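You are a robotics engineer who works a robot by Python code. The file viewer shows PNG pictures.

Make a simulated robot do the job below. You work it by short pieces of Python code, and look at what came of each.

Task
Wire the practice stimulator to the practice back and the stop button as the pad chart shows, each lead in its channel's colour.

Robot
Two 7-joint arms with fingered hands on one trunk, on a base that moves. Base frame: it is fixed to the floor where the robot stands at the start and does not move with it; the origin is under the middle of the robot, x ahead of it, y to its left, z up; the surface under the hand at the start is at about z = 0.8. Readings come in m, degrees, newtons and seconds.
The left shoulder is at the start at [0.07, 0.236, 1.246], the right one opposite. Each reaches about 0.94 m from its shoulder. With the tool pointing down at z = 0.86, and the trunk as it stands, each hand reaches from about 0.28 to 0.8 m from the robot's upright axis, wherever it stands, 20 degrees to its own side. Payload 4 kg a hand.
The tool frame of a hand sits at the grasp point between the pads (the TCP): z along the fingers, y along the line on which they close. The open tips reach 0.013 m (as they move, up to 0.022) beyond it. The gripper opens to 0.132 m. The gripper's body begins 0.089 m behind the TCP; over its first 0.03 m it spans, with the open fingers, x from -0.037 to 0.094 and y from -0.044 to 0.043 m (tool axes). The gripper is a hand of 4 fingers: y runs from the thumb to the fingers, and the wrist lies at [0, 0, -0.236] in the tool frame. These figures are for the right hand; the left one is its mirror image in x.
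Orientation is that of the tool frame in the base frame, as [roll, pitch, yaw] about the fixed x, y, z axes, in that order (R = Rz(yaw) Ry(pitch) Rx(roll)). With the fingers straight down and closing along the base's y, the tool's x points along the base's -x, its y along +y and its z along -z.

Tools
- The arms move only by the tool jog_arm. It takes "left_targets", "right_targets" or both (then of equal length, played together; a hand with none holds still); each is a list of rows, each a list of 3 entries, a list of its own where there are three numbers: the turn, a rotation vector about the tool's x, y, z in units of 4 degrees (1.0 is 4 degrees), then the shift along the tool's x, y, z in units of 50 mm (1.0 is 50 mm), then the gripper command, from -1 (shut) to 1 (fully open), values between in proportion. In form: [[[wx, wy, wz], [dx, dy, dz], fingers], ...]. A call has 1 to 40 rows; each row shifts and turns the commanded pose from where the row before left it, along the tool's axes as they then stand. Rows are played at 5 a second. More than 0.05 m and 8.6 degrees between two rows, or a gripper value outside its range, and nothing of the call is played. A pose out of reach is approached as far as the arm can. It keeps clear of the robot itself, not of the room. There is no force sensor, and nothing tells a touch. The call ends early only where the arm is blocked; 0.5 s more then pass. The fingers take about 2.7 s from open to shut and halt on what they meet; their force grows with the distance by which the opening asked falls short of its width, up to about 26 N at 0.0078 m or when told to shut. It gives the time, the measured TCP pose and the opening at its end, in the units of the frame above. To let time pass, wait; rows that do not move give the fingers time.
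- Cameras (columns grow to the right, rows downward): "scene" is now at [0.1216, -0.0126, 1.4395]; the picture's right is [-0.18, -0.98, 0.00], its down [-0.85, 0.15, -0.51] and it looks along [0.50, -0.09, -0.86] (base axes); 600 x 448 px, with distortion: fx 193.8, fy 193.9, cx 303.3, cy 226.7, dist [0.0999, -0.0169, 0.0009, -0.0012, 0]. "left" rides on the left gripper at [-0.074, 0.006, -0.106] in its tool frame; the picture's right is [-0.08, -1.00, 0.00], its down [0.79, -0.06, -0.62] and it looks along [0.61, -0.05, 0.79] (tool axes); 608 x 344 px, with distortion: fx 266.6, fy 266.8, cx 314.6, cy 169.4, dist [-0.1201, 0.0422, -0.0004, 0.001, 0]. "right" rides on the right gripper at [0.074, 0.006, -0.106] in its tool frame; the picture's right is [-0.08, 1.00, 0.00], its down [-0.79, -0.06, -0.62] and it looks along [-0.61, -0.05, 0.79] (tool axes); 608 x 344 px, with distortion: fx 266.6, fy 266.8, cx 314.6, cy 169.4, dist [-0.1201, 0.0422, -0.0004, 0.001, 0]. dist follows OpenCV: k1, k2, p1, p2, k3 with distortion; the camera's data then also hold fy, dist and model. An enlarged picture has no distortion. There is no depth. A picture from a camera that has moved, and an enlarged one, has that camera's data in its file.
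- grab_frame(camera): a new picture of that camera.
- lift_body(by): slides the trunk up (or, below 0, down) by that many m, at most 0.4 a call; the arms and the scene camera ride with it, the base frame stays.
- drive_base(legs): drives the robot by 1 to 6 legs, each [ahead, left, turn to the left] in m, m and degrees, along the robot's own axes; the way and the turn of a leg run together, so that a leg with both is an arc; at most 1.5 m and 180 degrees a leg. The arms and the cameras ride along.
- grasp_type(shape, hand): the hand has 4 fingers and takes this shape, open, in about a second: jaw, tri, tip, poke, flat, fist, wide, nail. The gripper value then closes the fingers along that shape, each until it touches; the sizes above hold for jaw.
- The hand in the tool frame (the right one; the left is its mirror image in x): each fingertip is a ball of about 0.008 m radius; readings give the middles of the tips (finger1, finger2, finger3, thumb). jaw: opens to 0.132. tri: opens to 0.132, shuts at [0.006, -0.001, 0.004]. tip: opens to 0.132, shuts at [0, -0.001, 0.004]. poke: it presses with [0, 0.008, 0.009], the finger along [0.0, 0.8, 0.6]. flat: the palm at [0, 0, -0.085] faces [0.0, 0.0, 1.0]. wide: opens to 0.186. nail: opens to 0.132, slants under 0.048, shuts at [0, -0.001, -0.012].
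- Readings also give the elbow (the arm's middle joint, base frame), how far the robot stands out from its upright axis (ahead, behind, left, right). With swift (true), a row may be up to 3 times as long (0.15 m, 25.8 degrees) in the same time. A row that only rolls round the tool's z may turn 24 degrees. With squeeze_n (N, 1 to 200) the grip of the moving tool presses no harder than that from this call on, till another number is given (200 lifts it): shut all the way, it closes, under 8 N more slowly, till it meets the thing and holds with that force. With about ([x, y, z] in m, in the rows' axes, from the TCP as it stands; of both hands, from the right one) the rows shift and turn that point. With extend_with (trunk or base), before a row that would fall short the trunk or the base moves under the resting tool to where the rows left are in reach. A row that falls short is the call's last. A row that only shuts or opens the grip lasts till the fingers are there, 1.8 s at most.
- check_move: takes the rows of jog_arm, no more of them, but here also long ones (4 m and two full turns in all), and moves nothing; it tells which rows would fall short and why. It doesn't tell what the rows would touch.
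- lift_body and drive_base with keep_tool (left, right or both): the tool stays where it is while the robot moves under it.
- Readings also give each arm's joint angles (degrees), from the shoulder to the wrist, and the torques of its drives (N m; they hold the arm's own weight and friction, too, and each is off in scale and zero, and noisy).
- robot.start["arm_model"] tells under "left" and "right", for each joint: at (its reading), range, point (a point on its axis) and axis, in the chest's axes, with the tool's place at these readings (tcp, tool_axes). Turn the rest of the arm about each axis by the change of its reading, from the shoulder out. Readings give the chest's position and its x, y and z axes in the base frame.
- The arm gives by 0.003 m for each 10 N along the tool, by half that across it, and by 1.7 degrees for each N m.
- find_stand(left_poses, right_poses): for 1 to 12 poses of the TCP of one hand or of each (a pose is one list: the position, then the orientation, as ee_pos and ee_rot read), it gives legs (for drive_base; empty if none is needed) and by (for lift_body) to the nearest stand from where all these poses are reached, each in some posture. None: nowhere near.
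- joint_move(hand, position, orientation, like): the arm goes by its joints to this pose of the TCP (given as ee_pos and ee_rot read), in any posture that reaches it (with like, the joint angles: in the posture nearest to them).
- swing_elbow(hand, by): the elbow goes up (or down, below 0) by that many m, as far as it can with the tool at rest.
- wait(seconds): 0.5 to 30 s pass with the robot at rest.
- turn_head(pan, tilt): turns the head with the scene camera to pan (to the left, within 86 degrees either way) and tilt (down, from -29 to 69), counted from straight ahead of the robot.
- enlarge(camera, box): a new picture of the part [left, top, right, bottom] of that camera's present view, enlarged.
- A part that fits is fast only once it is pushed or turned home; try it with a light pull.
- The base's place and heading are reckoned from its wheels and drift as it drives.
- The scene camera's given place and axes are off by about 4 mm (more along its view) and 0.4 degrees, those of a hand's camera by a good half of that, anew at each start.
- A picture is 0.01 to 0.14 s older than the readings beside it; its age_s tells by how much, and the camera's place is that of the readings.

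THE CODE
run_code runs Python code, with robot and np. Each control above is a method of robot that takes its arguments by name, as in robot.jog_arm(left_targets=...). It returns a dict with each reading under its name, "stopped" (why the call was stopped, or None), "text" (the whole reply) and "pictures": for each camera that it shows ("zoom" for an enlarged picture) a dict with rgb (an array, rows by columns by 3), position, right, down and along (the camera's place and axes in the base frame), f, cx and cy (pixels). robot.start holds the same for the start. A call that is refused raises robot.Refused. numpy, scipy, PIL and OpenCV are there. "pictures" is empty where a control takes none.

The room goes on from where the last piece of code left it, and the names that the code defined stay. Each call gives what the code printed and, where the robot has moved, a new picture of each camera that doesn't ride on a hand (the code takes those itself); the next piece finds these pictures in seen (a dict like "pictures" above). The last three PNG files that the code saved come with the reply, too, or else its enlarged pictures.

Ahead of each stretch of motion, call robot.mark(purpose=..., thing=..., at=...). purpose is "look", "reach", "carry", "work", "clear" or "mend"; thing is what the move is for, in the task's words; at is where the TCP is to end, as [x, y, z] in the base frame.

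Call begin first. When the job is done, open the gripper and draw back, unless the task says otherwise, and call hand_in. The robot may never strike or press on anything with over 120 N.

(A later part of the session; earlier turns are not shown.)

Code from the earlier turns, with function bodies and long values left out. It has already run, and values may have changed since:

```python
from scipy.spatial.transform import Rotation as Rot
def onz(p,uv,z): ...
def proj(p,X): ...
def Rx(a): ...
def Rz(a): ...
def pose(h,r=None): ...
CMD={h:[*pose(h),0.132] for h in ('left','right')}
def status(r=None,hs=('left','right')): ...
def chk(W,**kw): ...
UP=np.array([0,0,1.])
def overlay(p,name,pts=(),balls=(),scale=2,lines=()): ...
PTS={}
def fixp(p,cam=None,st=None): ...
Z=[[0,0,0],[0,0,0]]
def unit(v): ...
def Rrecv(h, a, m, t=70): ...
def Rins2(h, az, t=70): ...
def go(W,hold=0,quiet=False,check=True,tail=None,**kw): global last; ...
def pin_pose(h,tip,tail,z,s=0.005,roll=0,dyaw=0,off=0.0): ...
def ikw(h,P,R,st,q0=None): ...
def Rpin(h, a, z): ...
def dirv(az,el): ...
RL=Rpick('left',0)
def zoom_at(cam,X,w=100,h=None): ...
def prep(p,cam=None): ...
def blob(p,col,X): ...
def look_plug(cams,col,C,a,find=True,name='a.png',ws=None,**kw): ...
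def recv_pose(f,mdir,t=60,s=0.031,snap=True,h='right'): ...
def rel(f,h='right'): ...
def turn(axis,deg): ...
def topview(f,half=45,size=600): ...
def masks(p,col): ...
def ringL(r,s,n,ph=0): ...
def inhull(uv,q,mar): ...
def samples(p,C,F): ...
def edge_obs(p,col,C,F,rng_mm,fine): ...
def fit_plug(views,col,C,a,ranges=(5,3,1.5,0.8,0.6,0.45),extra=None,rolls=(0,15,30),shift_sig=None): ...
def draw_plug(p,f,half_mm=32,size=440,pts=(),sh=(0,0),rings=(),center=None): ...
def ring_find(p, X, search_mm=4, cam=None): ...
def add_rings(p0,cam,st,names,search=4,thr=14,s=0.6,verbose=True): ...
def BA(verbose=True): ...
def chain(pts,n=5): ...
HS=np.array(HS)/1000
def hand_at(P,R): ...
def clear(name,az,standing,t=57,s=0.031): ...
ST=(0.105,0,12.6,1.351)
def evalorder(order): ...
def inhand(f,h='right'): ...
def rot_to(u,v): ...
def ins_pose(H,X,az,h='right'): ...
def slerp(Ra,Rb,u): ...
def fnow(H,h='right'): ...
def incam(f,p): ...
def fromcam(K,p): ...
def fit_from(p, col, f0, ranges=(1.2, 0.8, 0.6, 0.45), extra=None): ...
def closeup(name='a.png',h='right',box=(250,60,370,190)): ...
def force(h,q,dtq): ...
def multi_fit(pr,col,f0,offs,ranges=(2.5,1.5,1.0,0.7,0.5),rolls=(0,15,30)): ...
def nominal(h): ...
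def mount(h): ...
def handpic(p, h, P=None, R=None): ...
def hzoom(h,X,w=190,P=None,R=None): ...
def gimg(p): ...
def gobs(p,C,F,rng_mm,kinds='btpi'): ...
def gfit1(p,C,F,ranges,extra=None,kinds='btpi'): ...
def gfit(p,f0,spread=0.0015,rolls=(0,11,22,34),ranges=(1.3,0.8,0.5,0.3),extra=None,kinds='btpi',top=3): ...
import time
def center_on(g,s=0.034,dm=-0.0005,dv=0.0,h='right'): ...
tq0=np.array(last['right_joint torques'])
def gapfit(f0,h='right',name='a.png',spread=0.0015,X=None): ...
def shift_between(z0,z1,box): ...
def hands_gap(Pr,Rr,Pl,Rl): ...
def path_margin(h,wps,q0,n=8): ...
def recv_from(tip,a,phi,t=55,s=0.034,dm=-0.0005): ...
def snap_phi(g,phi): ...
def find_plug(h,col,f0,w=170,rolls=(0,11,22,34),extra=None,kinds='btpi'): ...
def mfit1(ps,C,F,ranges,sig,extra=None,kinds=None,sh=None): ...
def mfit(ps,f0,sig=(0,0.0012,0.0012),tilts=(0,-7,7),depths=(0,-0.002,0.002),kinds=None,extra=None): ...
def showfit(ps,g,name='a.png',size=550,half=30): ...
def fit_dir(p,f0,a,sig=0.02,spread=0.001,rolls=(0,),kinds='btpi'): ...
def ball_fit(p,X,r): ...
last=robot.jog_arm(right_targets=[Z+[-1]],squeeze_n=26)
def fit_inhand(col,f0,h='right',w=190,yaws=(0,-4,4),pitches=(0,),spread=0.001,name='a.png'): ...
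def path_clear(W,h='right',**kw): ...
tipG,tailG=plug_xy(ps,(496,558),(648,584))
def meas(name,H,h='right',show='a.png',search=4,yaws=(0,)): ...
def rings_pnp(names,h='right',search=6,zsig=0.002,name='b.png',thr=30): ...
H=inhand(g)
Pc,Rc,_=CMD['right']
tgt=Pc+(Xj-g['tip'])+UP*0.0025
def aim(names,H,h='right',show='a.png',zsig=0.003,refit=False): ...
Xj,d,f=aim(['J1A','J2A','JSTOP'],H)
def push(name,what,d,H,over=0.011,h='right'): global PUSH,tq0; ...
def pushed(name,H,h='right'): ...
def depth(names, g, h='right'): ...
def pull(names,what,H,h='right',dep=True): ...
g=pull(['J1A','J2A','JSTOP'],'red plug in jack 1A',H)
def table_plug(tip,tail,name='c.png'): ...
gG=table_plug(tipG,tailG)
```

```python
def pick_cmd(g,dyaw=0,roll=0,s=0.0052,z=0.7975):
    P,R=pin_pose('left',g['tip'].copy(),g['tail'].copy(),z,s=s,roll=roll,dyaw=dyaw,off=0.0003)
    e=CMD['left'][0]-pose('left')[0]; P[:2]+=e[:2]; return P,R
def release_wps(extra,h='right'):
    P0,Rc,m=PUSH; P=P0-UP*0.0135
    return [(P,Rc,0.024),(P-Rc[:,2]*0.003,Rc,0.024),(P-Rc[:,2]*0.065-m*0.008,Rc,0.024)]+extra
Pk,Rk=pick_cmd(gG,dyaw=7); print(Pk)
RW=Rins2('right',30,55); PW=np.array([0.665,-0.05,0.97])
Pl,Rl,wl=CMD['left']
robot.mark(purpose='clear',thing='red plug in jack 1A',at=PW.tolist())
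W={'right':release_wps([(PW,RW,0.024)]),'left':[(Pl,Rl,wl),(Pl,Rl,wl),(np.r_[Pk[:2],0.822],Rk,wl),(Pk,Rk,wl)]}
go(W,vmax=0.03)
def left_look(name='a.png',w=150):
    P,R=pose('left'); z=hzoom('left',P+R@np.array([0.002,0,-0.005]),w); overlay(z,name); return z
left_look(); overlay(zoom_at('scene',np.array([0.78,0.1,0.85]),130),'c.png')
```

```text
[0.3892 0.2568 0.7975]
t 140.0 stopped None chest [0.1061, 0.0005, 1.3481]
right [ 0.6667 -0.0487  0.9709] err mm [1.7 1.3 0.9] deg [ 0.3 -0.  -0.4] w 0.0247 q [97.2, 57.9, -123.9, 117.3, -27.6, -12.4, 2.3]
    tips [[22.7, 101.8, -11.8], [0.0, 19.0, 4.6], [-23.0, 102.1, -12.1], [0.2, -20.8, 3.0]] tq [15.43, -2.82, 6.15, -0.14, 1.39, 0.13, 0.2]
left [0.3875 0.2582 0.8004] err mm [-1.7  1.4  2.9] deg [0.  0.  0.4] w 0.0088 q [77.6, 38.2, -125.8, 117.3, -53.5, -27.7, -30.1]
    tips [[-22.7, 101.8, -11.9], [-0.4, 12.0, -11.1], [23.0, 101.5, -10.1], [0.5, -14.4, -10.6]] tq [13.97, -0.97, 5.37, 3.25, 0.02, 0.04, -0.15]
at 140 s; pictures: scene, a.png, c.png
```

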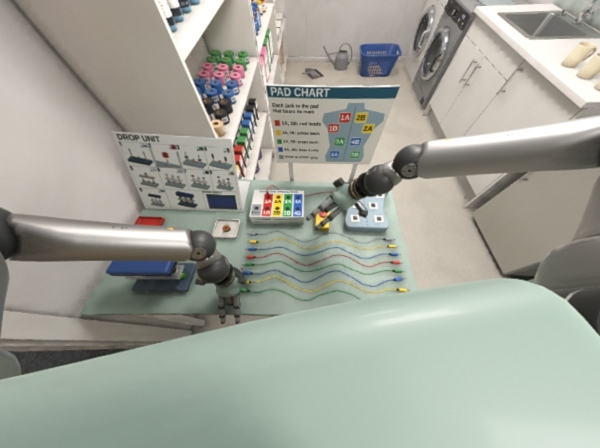

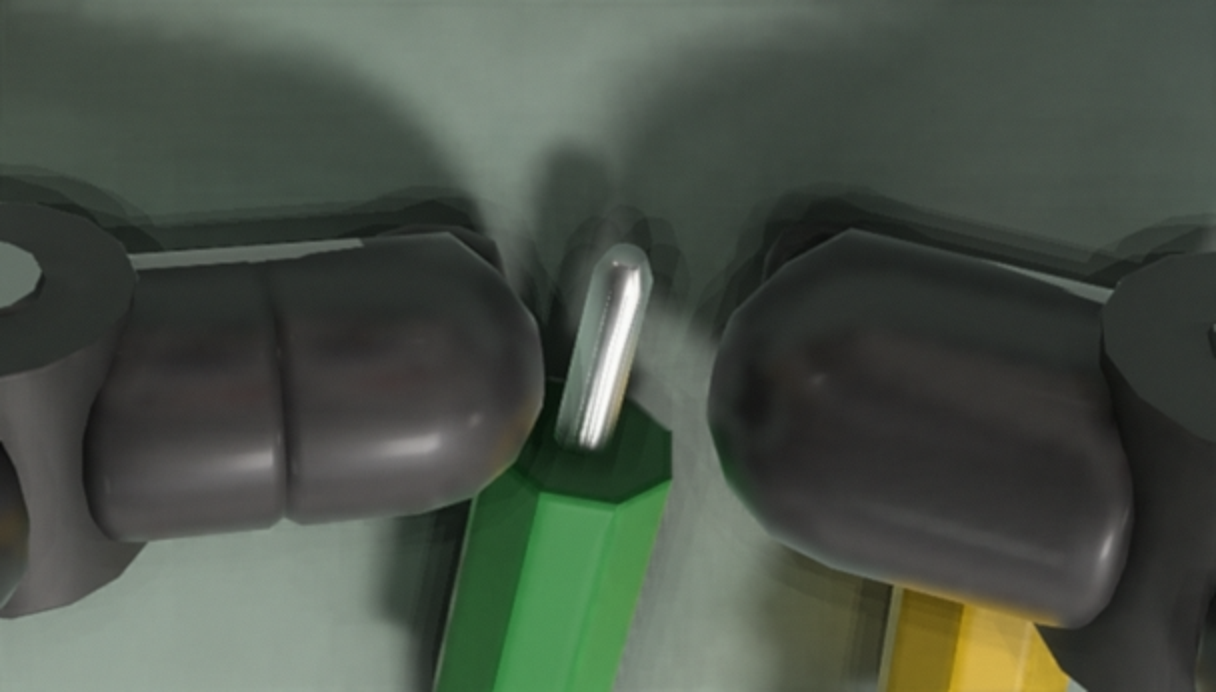

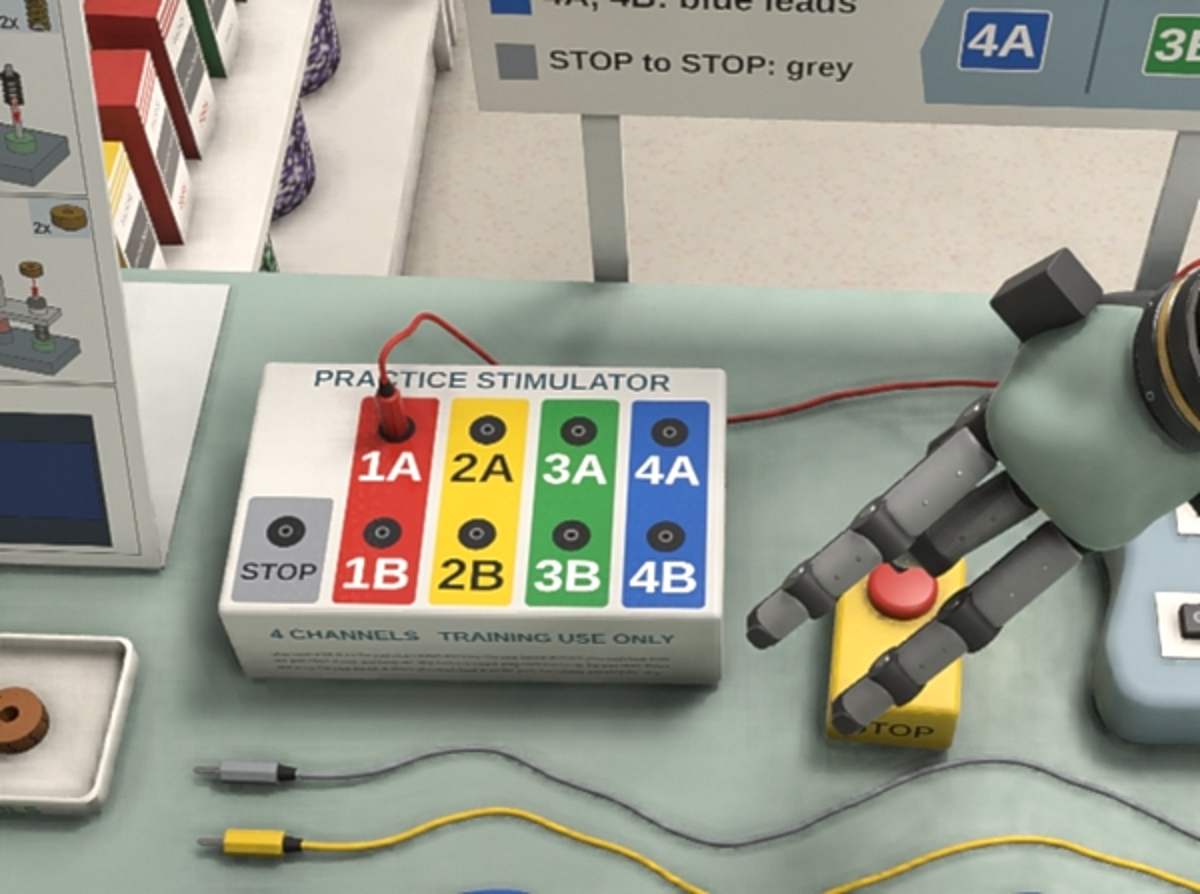

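```python
def shut_lift(what,sq=5):
    global last
    Pl,Rl,_=CMD['left']
    robot.mark(purpose='reach',thing=what,at=Pl.tolist())
    last=robot.jog_arm(left_targets=[Z+[-1]],squeeze_n=sq); CMD['left'][2]=0; status(hs=['left']); left_look('b.png')
    robot.mark(purpose='carry',thing=what,at=(Pl+UP*0.032).tolist())
    go({'left':[(Pl+UP*0.032,Rl,0)]},vmax=0.008,ease=False); left_look('a.png')
shut_lift('green lead for 3A')
P,R=pose('left'); overlay(zoom_at('scene',P,100),'c.png')
```

```text
t 142.1 stopped None chest [0.1065, 0.0004, 1.3481]
left [0.3863 0.2587 0.7977] err mm [-2.9  1.9  0.2] deg [0.  0.1 0.3] w 0.0 q [77.5, 38.2, -125.9, 117.1, -53.4, -27.6, -30.4]
    tips [[-23.2, 91.3, -2.7], [0.3, 6.6, -12.1], [23.7, 92.8, -4.4], [0.2, -8.8, -12.9]] tq [13.93, 0.75, 5.16, 3.22, -0.09, -0.01, -0.17]
t 143.5 stopped None chest [0.1064, 0.0005, 1.3481]
left [0.3877 0.2614 0.8317] err mm [-1.5  4.6  2.2] deg [0.  0.1 0.3] w 0.0 q [81.1, 39.8, -124.4, 121.8, -57.7, -26.1, -26.6]
    tips [[-23.5, 89.7, -2.3], [0.1, 5.9, -11.7], [23.7, 92.8, -4.4], [0.2, -8.8, -12.9]] tq [14.49, -0.73, 5.54, 3.27, -0.24, 0.05, -0.11]
at 144 s; pictures: scene, b.png, a.png, c.png
```

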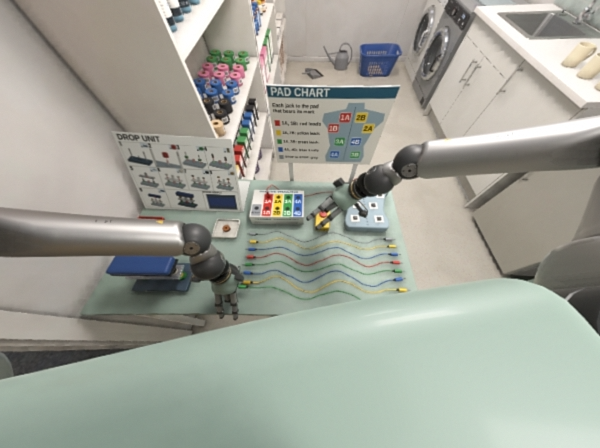

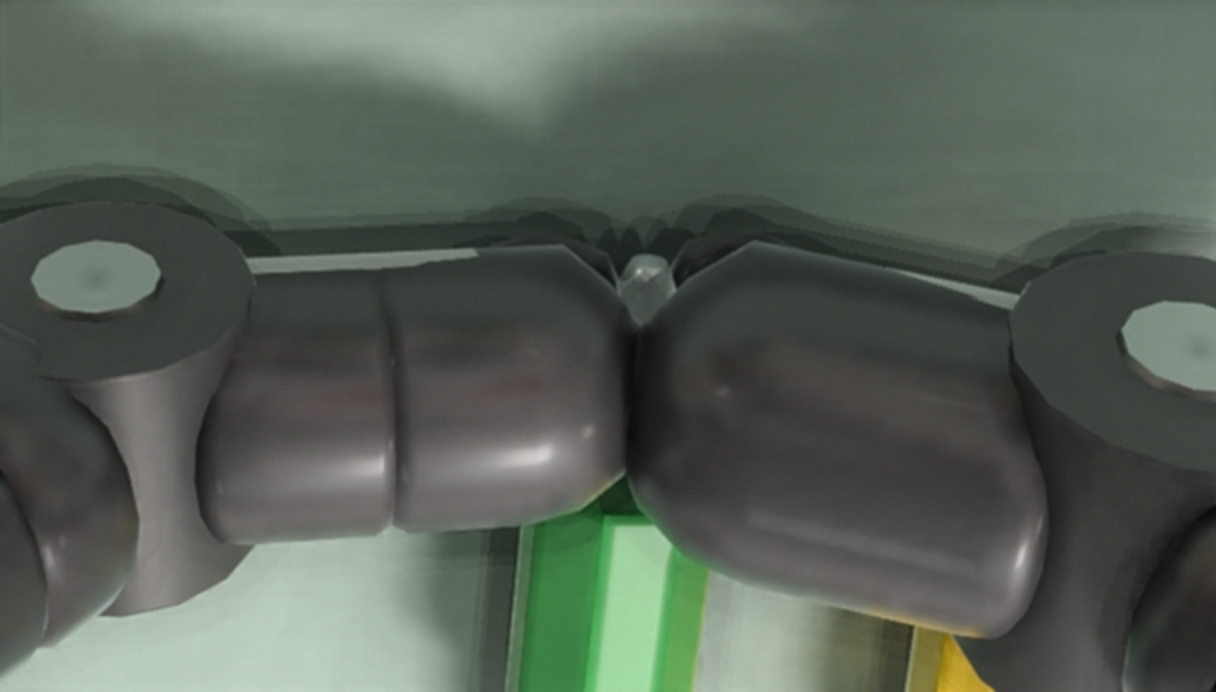

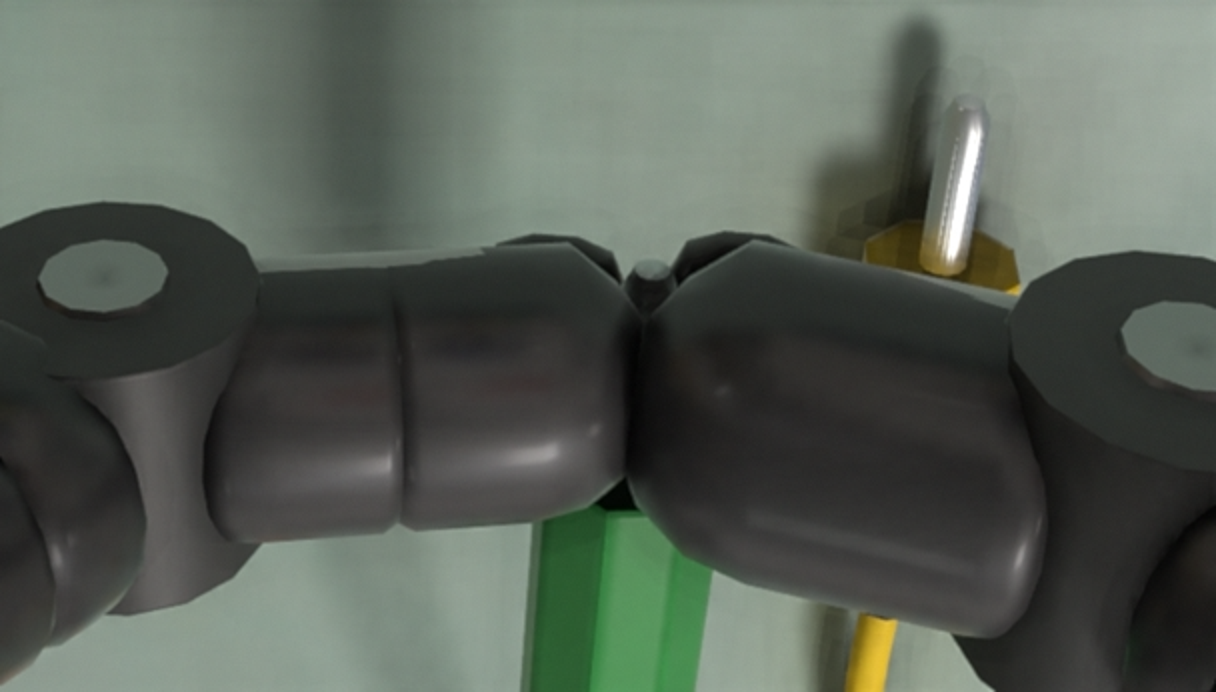

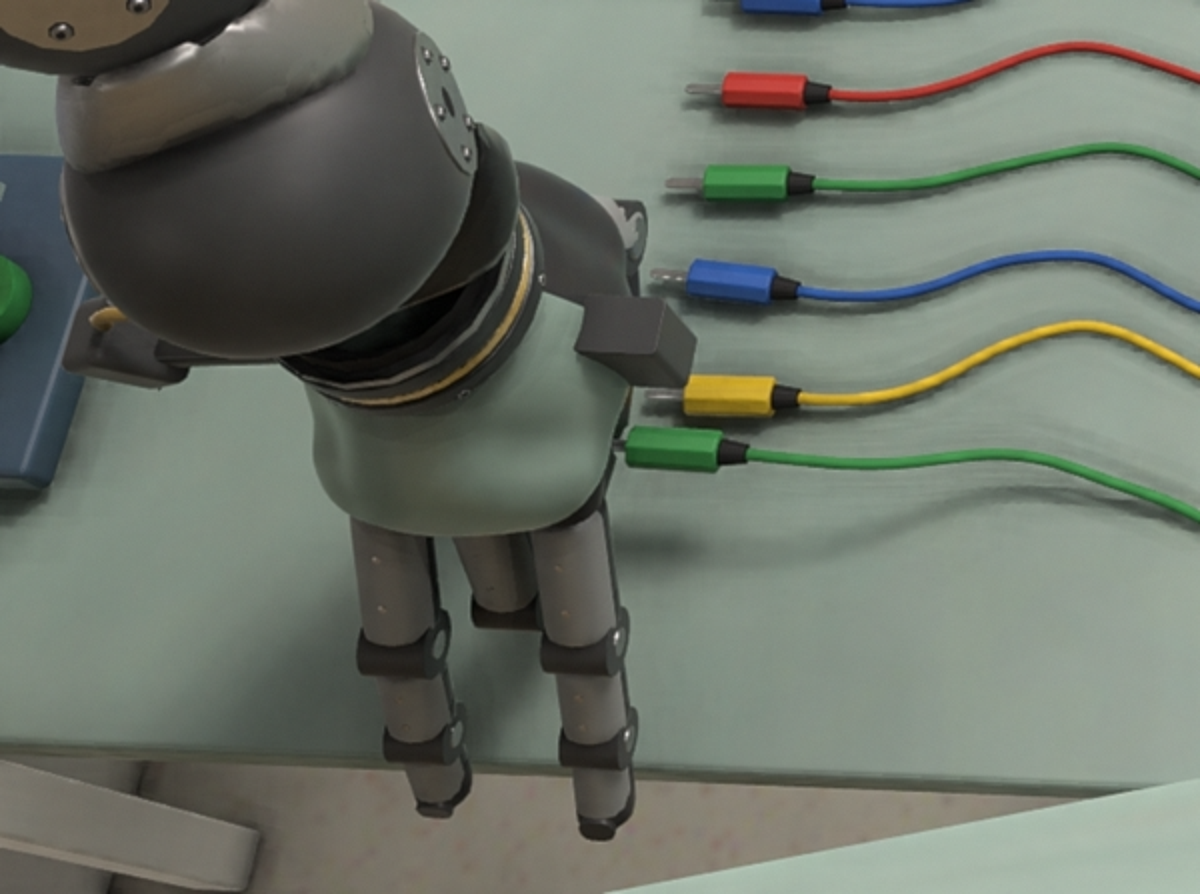

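```python
def RH(az,el=0): return Rpin('left',dirv(az+180,90-el) if el else UP,dirv(az,el))
def Rlift(u,az,el=0,v=None):
    v=u if v is None else v
    return Rz((az-90)*u)@Rx((90+el)*v)@RL
print(np.abs(Rlift(1,-60)-RH(-60)).max(),np.abs(Rlift(1,-60,-20)-RH(-60,-20)).max())
qL=np.array(last['left_joint angles']); Pl,Rl,_=CMD['left']
for az,el in ((-45,0),(-60,0),(-75,0),(-60,-20),(-45,-20)):
  for xh in (0.52,0.58):
    top=np.array([xh,0.06,1.475])
    wps=[(Pl,Rl),(Pl+[0.015,-0.03,0.12],Rlift(0.12,az,el,0.03)),(np.array([(Pl[0]+xh)/2+0.01,0.14,1.15]),Rlift(0.6,az,el,0.45)),(top-[0,0,0.1],Rlift(1,az,el)),(top,Rlift(1,az,el)),(np.array([0.62,0.07,1.2]),Rlift(1,az,el))]
    w,qs=path_margin('left',wps,qL,5); print(az,el,xh,w,qs[1:])
```

```text
2.220446049250313e-16 2.220446049250313e-16
-45 0 0.52 -88 [[128, 1, -104, 142, -82, -10, -42], [45, 13, -7, 142, -82, -25, -170], [68, 22, -13, 142, -82, -23, -148], [119, 32, -145, 126, 35, -23, -170]]
-45 0 0.58 -70 [[126, 5, -106, 142, -82, -15, -47], [129, 49, -131, 141, 20, -27, -170], [108, 54, -79, 136, -21, -21, -152], [119, 32, -145, 126, 35, -23, -170]]
-60 0 0.52 -81 [[123, 9, -102, 142, -82, -14, -58], [141, 52, -145, 142, 28, -5, -170], [103, 62, -76, 138, -14, -1, -156], [111, 34, -145, 111, 42, 7, -170]]
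-60 0 0.58 -59 [[120, 13, -102, 142, -82, -19, -62], [129, 50, -134, 132, 25, -2, -170], [110, 57, -89, 128, -7, 2, -160], [111, 34, -145, 111, 42, 7, -170]]
-75 0 0.52 -73 [[114, 20, -96, 142, -82, -17, -77], [133, 52, -140, 132, 30, 17, -170], [108, 61, -88, 128, -2, 20, -161], [104, 32, -145, 99, 52, 27, -170]]
-75 0 0.58 -43 [[112, 23, -96, 142, -82, -22, -81], [117, 51, -122, 120, 20, 21, -170], [114, 53, -99, 117, 5, 24, -161], [104, 32, -145, 99, 52, 27, -170]]
-60 -20 0.52 -45 [[119, 17, -96, 142, -82, -7, -67], [80, 50, -45, 138, -53, 2, -157], [114, 54, -68, 129, -41, 14, -146], [124, 35, -145, 121, 20, 0, -170]]
-60 -20 0.58 -16 [[117, 20, -97, 142, -82, -11, -70], [104, 53, -79, 127, -32, 6, -161], [121, 50, -83, 119, -32, 16, -151], [124, 35, -145, 121, 20, 0, -170]]
-45 -20 0.52 -47 [[123, 11, -99, 142, -82, -4, -53], [77, 32, -30, 142, -82, -14, -139], [120, 50, -65, 136, -53, 0, -129], [120, 38, -139, 130, 14, -23, -170]]
-45 -20 0.58 -15 [[122, 15, -100, 142, -82, -9, -56], [104, 49, -73, 135, -44, -13, -146], [119, 47, -74, 126, -47, -1, -138], [120, 38, -139, 130, 14, -23, -170]]
at 144 s; pictures: none, as the robot has not moved
```

```python
for az,el in ((0,-45),(-20,-45),(0,-30),(-20,-30),(-35,-30),(0,-15),(-20,-15)):
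  for xh,yh in ((0.56,0.06),(0.60,0.10),(0.62,0.04)):
    top=np.array([xh,yh,1.47])
    wps=[(Pl,Rl),(Pl+[0.06,-0.03,0.12],Rlift(0.12,az,el,0.03)),(np.array([xh-0.02,0.14,1.15]),Rlift(0.6,az,el,0.45)),(top-[0,0,0.1],Rlift(1,az,el)),(top,Rlift(1,az,el)),(np.array([0.64,0.07,1.2]),Rlift(1,az,el))]
    w,qs=path_margin('left',wps,qL,4); print(az,el,xh,yh,w,qs[1],qs[3],qs[4])
```

```text
0 -45 0.56 0.06 10 [132, 7, -114, 121, -68, 12, -48] [158, 14, -95, 109, -74, 21, -91] [127, 7, -110, 119, -67, -19, -80]
0 -45 0.6 0.1 11 [130, 6, -116, 112, -68, 13, -55] [154, 18, -99, 106, -73, 18, -98] [127, 7, -110, 119, -67, -19, -80]
0 -45 0.62 0.04 12 [128, 5, -117, 108, -69, 13, -58] [154, 8, -99, 97, -72, 18, -97] [127, 7, -110, 119, -67, -19, -80]
-20 -45 0.56 0.06 15 [130, 11, -113, 124, -67, 8, -60] [149, 26, -89, 113, -68, 19, -110] [115, 24, -101, 122, -59, -22, -114]
-20 -45 0.6 0.1 15 [128, 10, -114, 116, -67, 9, -67] [146, 29, -93, 109, -67, 18, -118] [115, 24, -101, 122, -59, -22, -114]
-20 -45 0.62 0.04 15 [127, 9, -115, 111, -68, 9, -70] [146, 19, -93, 102, -66, 17, -115] [115, 24, -101, 122, -59, -22, -114]
0 -30 0.56 0.06 9 [134, 3, -115, 123, -69, 8, -42] [158, 15, -92, 121, -75, 4, -80] [129, -1, -116, 126, -71, -38, -63]
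0 -30 0.6 0.1 10 [131, 2, -117, 115, -69, 8, -49] [153, 21, -96, 119, -74, -1, -88] [129, -1, -116, 126, -71, -38, -63]
0 -30 0.62 0.04 11 [130, 2, -118, 111, -70, 8, -53] [153, 10, -97, 110, -73, -1, -86] [129, -1, -116, 126, -71, -38, -63]
-20 -30 0.56 0.06 6 [132, 8, -114, 127, -68, 3, -53] [144, 31, -84, 126, -68, 0, -102] [104, 29, -98, 130, -53, -46, -122]
-20 -30 0.6 0.1 11 [130, 7, -115, 120, -68, 2, -61] [139, 36, -86, 122, -66, -2, -113] [104, 29, -98, 130, -54, -46, -122]
-20 -30 0.62 0.04 14 [128, 7, -116, 115, -68, 2, -64] [140, 25, -87, 116, -64, -4, -109] [104, 29, -98, 130, -53, -46, -122]
-35 -30 0.56 0.06 5 [131, 12, -112, 130, -68, -1, -63] [133, 39, -78, 125, -60, 4, -122] [97, 41, -96, 128, -35, -31, -154]
-35 -30 0.6 0.1 11 [128, 12, -114, 122, -67, -1, -70] [130, 43, -81, 120, -57, 5, -132] [98, 41, -96, 128, -34, -31, -154]
-35 -30 0.62 0.04 15 [126, 12, -114, 118, -67, -1, -74] [131, 33, -83, 115, -56, 1, -128] [98, 41, -97, 128, -34, -31, -154]
0 -15 0.56 0.06 -2 [136, -3, -116, 126, -70, 5, -36] [161, 12, -95, 131, -78, -12, -65] [133, -21, -128, 127, -82, -49, -31]
0 -15 0.6 0.1 -2 [133, -3, -118, 118, -71, 4, -43] [154, 19, -99, 130, -75, -19, -75] [133, -21, -128, 127, -82, -49, -31]
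0 -15 0.62 0.04 -2 [132, -3, -119, 114, -71, 3, -47] [154, 8, -99, 120, -75, -19, -73] [133, -21, -128, 127, -82, -49, -31]
-20 -15 0.56 0.06 -18 [135, 3, -115, 131, -69, -3, -46] [141, 32, -84, 137, -67, -21, -95] [114, 27, -131, 134, 9, -63, -156]
-20 -15 0.6 0.1 2 [131, 4, -116, 123, -69, -4, -54] [132, 40, -82, 133, -63, -23, -110] [114, 27, -131, 134, 9, -63, -156]
-20 -15 0.62 0.04 8 [130, 4, -117, 119, -69, -4, -58] [134, 28, -86, 127, -63, -26, -105] [114, 26, -131, 134, 9, -63, -156]
at 144 s; pictures: none, as the robot has not moved
```

```python
print(HS[HS[:,2]<-0.085].round(3))
NAIL=np.array([0,-0.001,-0.0048])
def left_plug(P,R):
    a=-R[:,0]; tip=P+R@NAIL+a*0.005; F=np.stack([R[:,2],np.cross(a,R[:,2]),a],1); C=tip-a*0.02675; return dict(C=C,F=F,a=a,tip=tip,tail=tip-a*0.0478)
Hn=dict(tip=np.array([0.0186,-0.0015,0.0326]),a=np.array([0.56,-0.04,0.827]))
PP,RP=ins_pose(Hn,PTS['P3A']+UP*0.01,50); PJ,RJ=ins_pose(Hn,PTS['J3A']+UP*0.01,50)
qP=ikw('right',PP,RP,ST,np.array([85,50,-110,85,-28,5,0.]))[0]
for az,el in ((-20,-30),(0,-30),(0,-45)):
  for PLx in ([0.64,0.07,1.2],[0.68,0.08,1.15]):
    RLx=RH(az,el); fl=left_plug(np.array(PLx),RLx)
    for phi in (30,50,70):
        Pr,Rr,m_=recv_from(fl['tip'],fl['a'],phi,t=56)
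        Rm=Rrecv('right',dirv(135,10),dirv(45,0),56); Pm=(PP+Pr)/2+[-0.05,-0.06,0.03]; Pm2=(PJ+Pr)/2+[0.02,-0.03,0.05]
        w,qs=path_margin('right',[(PP,RP),(Pm,Rm),(Pr,Rr),(Pm2,Rm),(PJ,RJ)],qP,4)
        print(az,el,PLx,phi,w,qs[1],round(np.degrees(Rot.from_matrix(Rm.T@Rr).magnitude())),hands_gap(Pr,Rr,np.array(PLx),RLx))
```

```text
[[ 0.    -0.035 -0.095  0.014]
 [ 0.     0.028 -0.095  0.011]
 [-0.023  0.028 -0.095  0.011]
 [ 0.023  0.028 -0.095  0.011]
 [-0.014 -0.02  -0.11   0.026]
 [-0.014  0.    -0.11   0.026]
 [-0.014  0.02  -0.11   0.026]
 [ 0.014 -0.02  -0.11   0.026]
 [ 0.014  0.    -0.11   0.026]
 [ 0.014  0.02  -0.11   0.026]
 [ 0.04   0.    -0.135  0.009]
 [ 0.051  0.002 -0.129  0.012]
 [ 0.062  0.003 -0.124  0.014]
 [ 0.072  0.004 -0.118  0.016]
 [ 0.083  0.006 -0.112  0.019]
 [ 0.     0.    -0.15   0.045]
 [ 0.     0.    -0.172  0.048]
 [ 0.     0.    -0.193  0.05 ]
 [ 0.     0.    -0.214  0.052]
 [ 0.     0.    -0.236  0.055]
 [ 0.     0.    -0.236  0.055]
 [ 0.     0.    -0.25   0.055]
 [ 0.     0.    -0.263  0.055]
 [ 0.     0.    -0.276  0.055]
 [ 0.     0.    -0.29   0.055]
 [-0.05  -0.01  -0.118  0.016]]
-20 -30 [0.64, 0.07, 1.2] 30 21 [-14, -2, -35, 112, 24, 28, 103] 107 (14, [0.0, -17.0, 3.0], [-0.0, 18.0, 1.0])
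-20 -30 [0.64, 0.07, 1.2] 50 20 [-15, -3, -24, 110, 4, 33, 116] 109 (16, [0.0, -17.0, 3.0], [-0.0, 14.0, 5.0])
-20 -30 [0.64, 0.07, 1.2] 70 18 [-13, -5, -13, 105, -16, 40, 126] 112 (16, [0.0, -17.0, 3.0], [-0.0, -20.0, -2.0])
-20 -30 [0.68, 0.08, 1.15] 30 16 [-10, -7, -28, 99, 19, 35, 106] 107 (14, [0.0, -17.0, 3.0], [-0.0, 18.0, 1.0])
-20 -30 [0.68, 0.08, 1.15] 50 15 [-10, -8, -17, 97, -4, 40, 115] 109 (16, [0.0, -17.0, 3.0], [-0.0, 14.0, 5.0])
-20 -30 [0.68, 0.08, 1.15] 70 14 [-6, -9, -7, 90, -26, 47, 121] 112 (16, [0.0, -17.0, 3.0], [-0.0, -20.0, -2.0])
0 -30 [0.64, 0.07, 1.2] 30 25 [-17, 2, -32, 119, 17, 18, 97] 102 (12, [0.0, -17.0, 3.0], [-0.0, 18.0, 1.0])
0 -30 [0.64, 0.07, 1.2] 50 25 [-17, 2, -19, 117, -4, 23, 115] 105 (14, [0.0, -17.0, 3.0], [-0.0, 18.0, 1.0])
0 -30 [0.64, 0.07, 1.2] 70 22 [-14, -1, -9, 111, -22, 31, 128] 110 (16, [0.0, -17.0, 3.0], [-0.0, 14.0, 5.0])
0 -30 [0.68, 0.08, 1.15] 30 21 [-12, -2, -26, 106, 13, 25, 99] 102 (12, [0.0, -17.0, 3.0], [-0.0, 18.0, 1.0])
0 -30 [0.68, 0.08, 1.15] 50 21 [-12, -2, -15, 104, -9, 30, 114] 105 (14, [0.0, -17.0, 3.0], [-0.0, 18.0, 1.0])
0 -30 [0.68, 0.08, 1.15] 70 19 [-7, -4, -5, 96, -29, 38, 123] 110 (16, [0.0, -17.0, 3.0], [-0.0, 14.0, 5.0])
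0 -45 [0.64, 0.07, 1.2] 30 15 [-17, 5, -36, 129, 24, -2, 102] 114 (13, [0.0, -17.0, 3.0], [-0.0, 18.0, 1.0])
0 -45 [0.64, 0.07, 1.2] 50 17 [-20, 3, -23, 127, 2, 6, 126] 119 (15, [0.0, -17.0, 3.0], [-0.0, 18.0, 1.0])
0 -45 [0.64, 0.07, 1.2] 70 22 [-19, -1, -13, 122, -15, 15, 140] 124 (17, [0.0, -17.0, 3.0], [-0.0, 14.0, 5.0])
0 -45 [0.68, 0.08, 1.15] 30 25 [-14, 2, -31, 118, 19, 4, 107] 114 (13, [0.0, -17.0, 3.0], [-0.0, 18.0, 1.0])
0 -45 [0.68, 0.08, 1.15] 50 23 [-16, 0, -18, 115, -3, 12, 126] 119 (15, [0.0, -17.0, 3.0], [-0.0, 18.0, 1.0])
0 -45 [0.68, 0.08, 1.15] 70 19 [-13, -4, -8, 108, -20, 22, 138] 124 (17, [0.0, -17.0, 3.0], [-0.0, 14.0, 5.0])
at 144 s; pictures: none, as the robot has not moved
```

```python
AZ,EL=-10,-32; RHO=Rlift(1,AZ,EL)
def lift_wps(top):
    Pl,Rl,_=CMD['left']
    return [(Pl+[0.35*(top[0]-Pl[0]),-0.03,0.12],Rlift(0.12,AZ,EL,0.05),0),(np.array([top[0]-0.02,0.14,1.15]),Rlift(0.6,AZ,EL,0.55),0),(top-[0,-0.005,0.13],RHO,0),(top-[0,0,0.075],RHO,0)]
top=np.array([0.575,0.06,1.465])
W={'left':lift_wps(top)}; chk(W)
robot.mark(purpose='carry',thing='green lead for 3A',at=top.tolist())
go(W,squeeze_n=12,vmax=0.04)
left_look('b.png',w=220); overlay(robot.grab_frame(camera='scene')['pictures']['scene'],'a.png'); overlay(zoom_at('scene',np.array([0.5,0.0,0.82]),130),'c.png')
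```

```text
23 rows: every row is in reach
left fingertips at the last pose, as now bent (base frame): [[0.598, 0.149, 1.411], [0.565, 0.069, 1.396], [0.574, 0.156, 1.373], [0.561, 0.055, 1.397]]
t 149.2 stopped None chest [0.105, 0.0001, 1.3507]
left [0.5728 0.0627 1.3912] err mm [-2.2  2.7  1.2] deg [0.2 0.2 0.4] w 0.0 q [149.7, 20.7, -96.0, 131.3, -66.5, -6.8, -83.1]
    tips [[-22.7, 80.9, 1.3], [0.1, 5.9, -11.7], [23.1, 81.7, 1.7], [0.2, -8.8, -12.9]] tq [10.41, 1.9, 5.0, -5.87, -0.41, -0.9, -0.13]
at 149 s; pictures: scene, b.png, a.png, c.png
```

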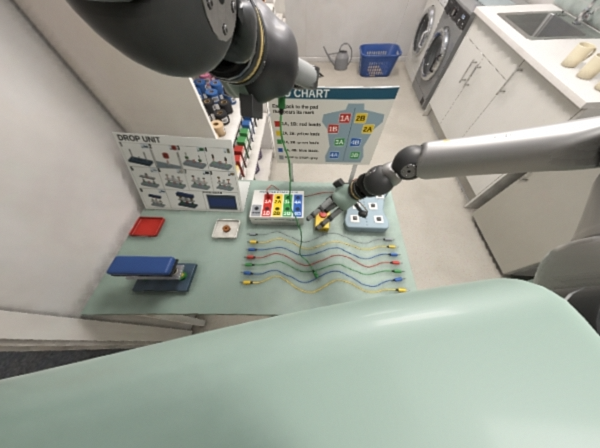

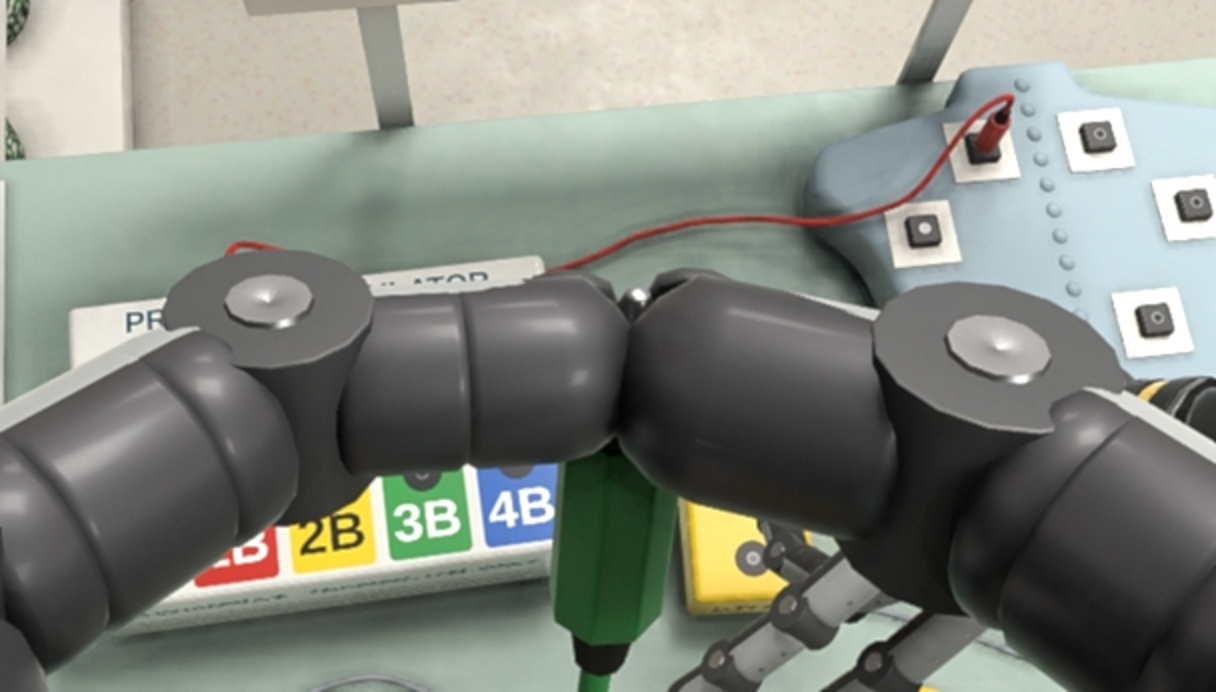

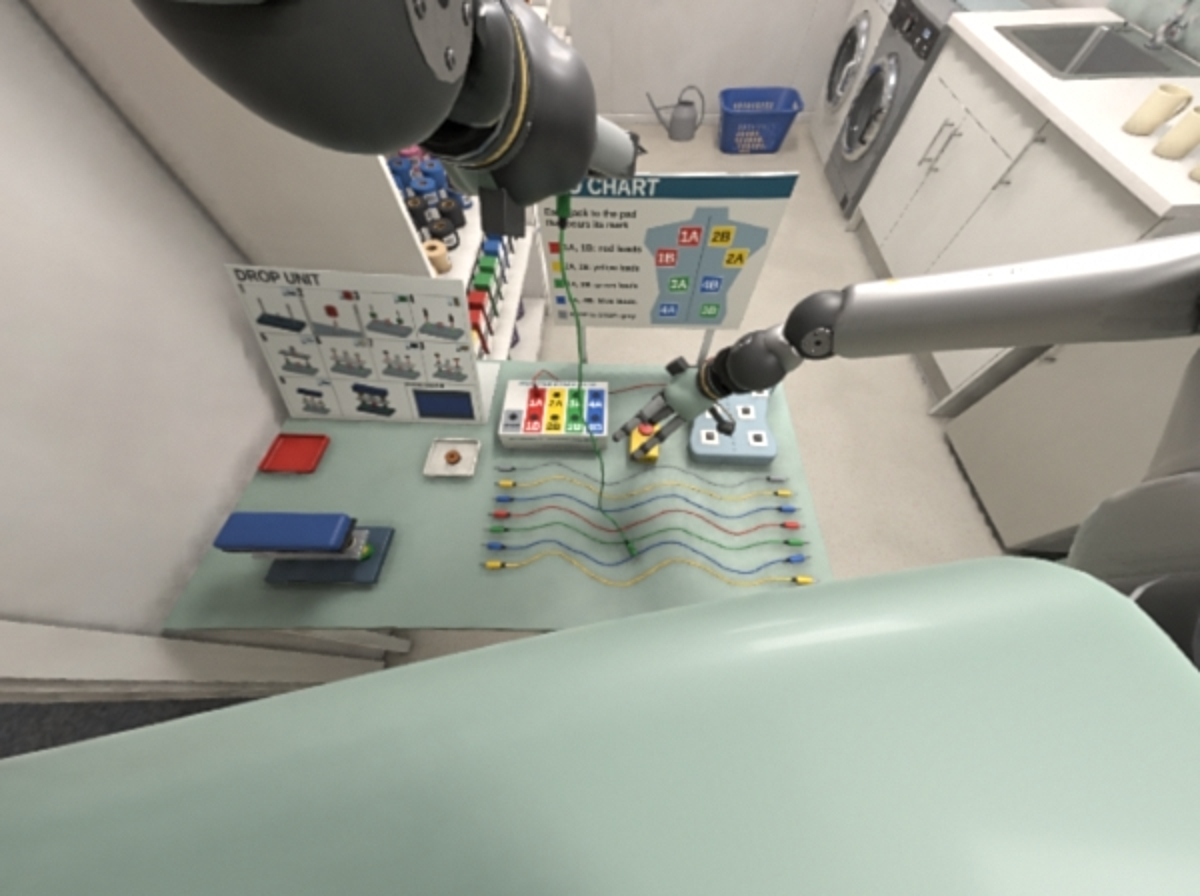

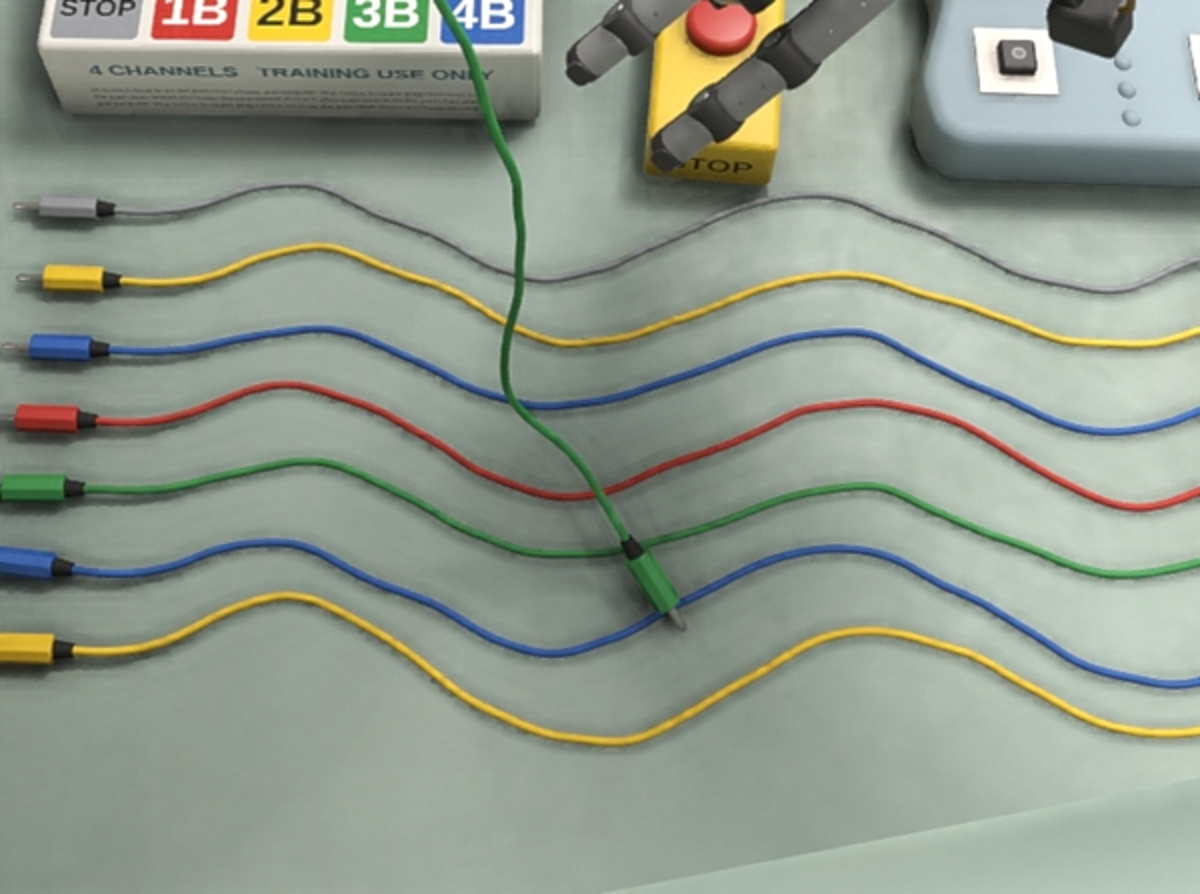

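```python
go({'left':[(top,RHO,0)]},vmax=0.011,hold=2)
Cg=np.array([0.533,0.067,0.848])
for i in range(3):
    ps=prep(zoom_at('scene',Cg,100)); b=blob(ps,'green',Cg); print(b, None if b is None else onz(ps,b,0.848))
overlay(ps,'a.png'); overlay(robot.grab_frame(camera='right')['pictures']['right'],'b.png')
```

```text
t 151.8 stopped None chest [0.1049, 0.0001, 1.3511]
left [0.573  0.0617 1.4647] err mm [-2.   1.7 -0.3] deg [0.2 0.3 0.3] w 0.0 q [154.2, 22.8, -93.0, 122.4, -67.5, 3.2, -91.2]
    tips [[-22.7, 80.9, 1.3], [0.1, 5.9, -11.7], [23.1, 81.7, 1.7], [0.2, -8.8, -12.9]] tq [9.89, 0.48, 4.58, -6.99, -0.04, -1.07, -0.17]
[364.7376 285.3536] [0.4923 0.0232 0.848 ]
[360.2588 281.0118] [0.495  0.0261 0.848 ]
[357.8182 278.5041] [0.4967 0.0277 0.848 ]
at 153 s; pictures: scene, a.png, b.png
```

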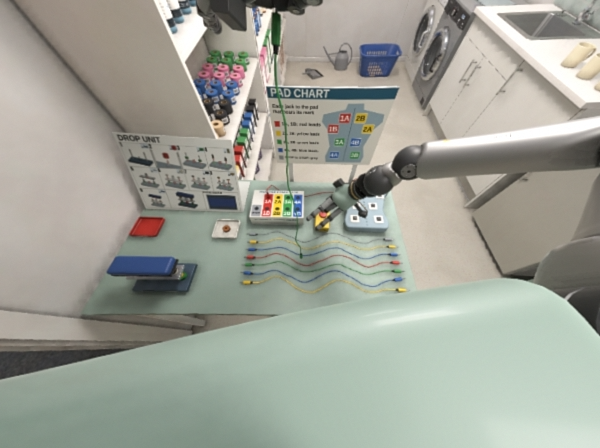

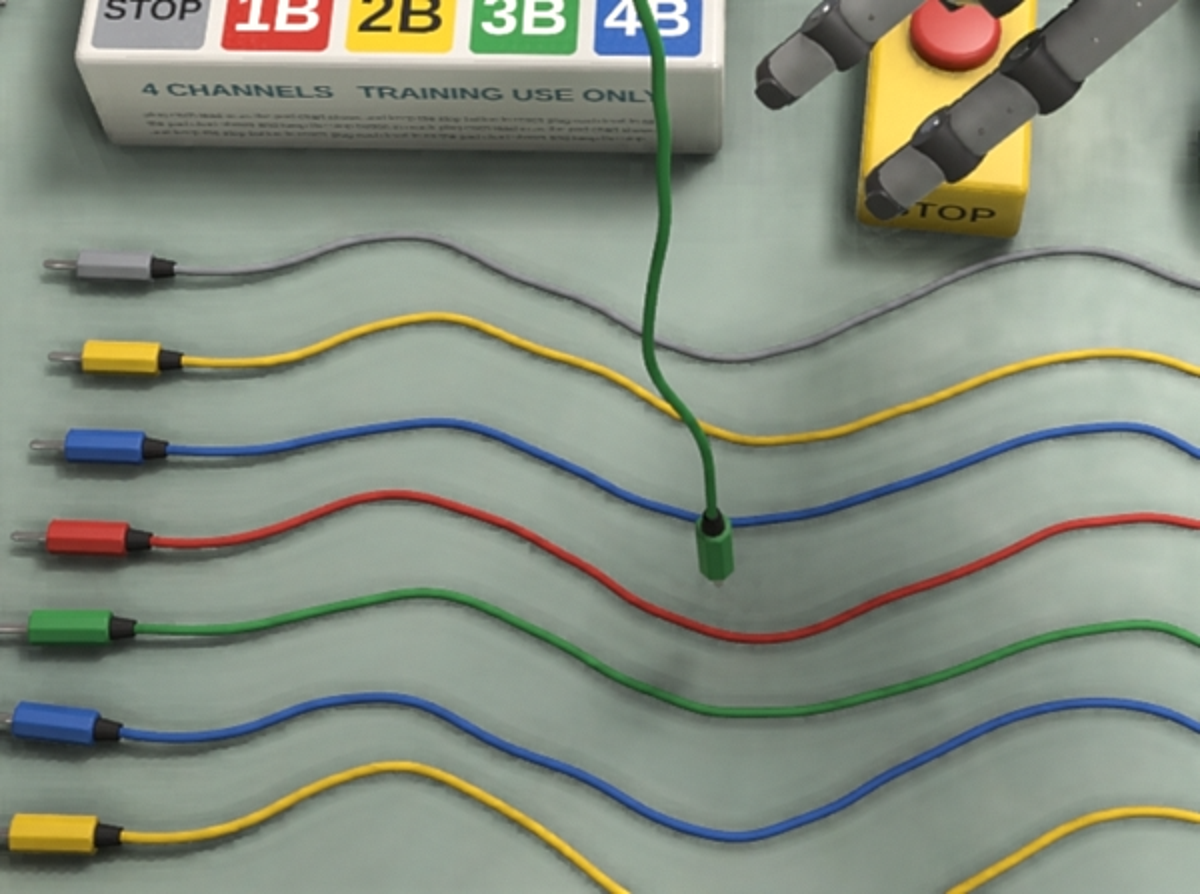

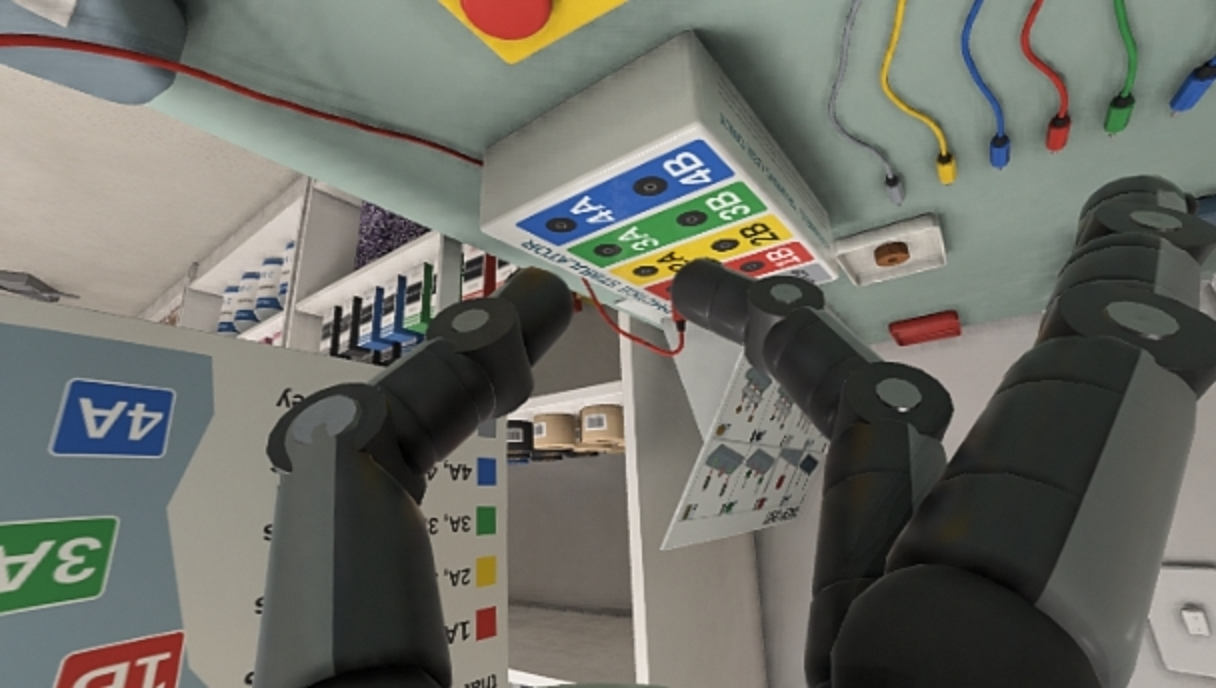

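```python
def track(col,Cg,n=10,dt=0.0):
    pw=fixp(robot.grab_frame(camera='scene')['pictures']['scene'],'scene'); u,v=proj(pw,Cg); out=[]
    for i in range(n):
        t0_=time.time(); r=robot.enlarge(camera='scene',box=[int(u-50),int(v-37),int(u+50),int(v+38)]); p=prep(r['pictures']['zoom'],'scene'); b=blob(p,col,Cg)
        out.append((r.get('t'),None if b is None else onz(p,b,Cg[2]).round(4)[:2].tolist(),round(time.time()-t0_,2))); time.sleep(dt)
    return out,p
o,ps=track('green',Cg,14,0.1); print(*o,sep='\n'); overlay(ps,'a.png')
```

```text
(None, [0.5265, 0.059], 2.02)
(None, [0.5266, 0.0589], 0.79)
(None, [0.5266, 0.059], 0.62)
(None, [0.5267, 0.0589], 0.67)
(None, [0.5264, 0.0592], 0.68)
(None, [0.5266, 0.0591], 0.61)
(None, [0.5266, 0.0591], 0.57)
(None, [0.5266, 0.0591], 0.84)
(None, [0.5265, 0.0591], 0.67)
(None, [0.5266, 0.0591], 0.69)
(None, [0.5266, 0.059], 0.61)
(None, [0.5266, 0.0591], 0.64)
(None, [0.5265, 0.0591], 0.67)
(None, [0.5265, 0.059], 0.67)
at 156 s; pictures: a.png
```

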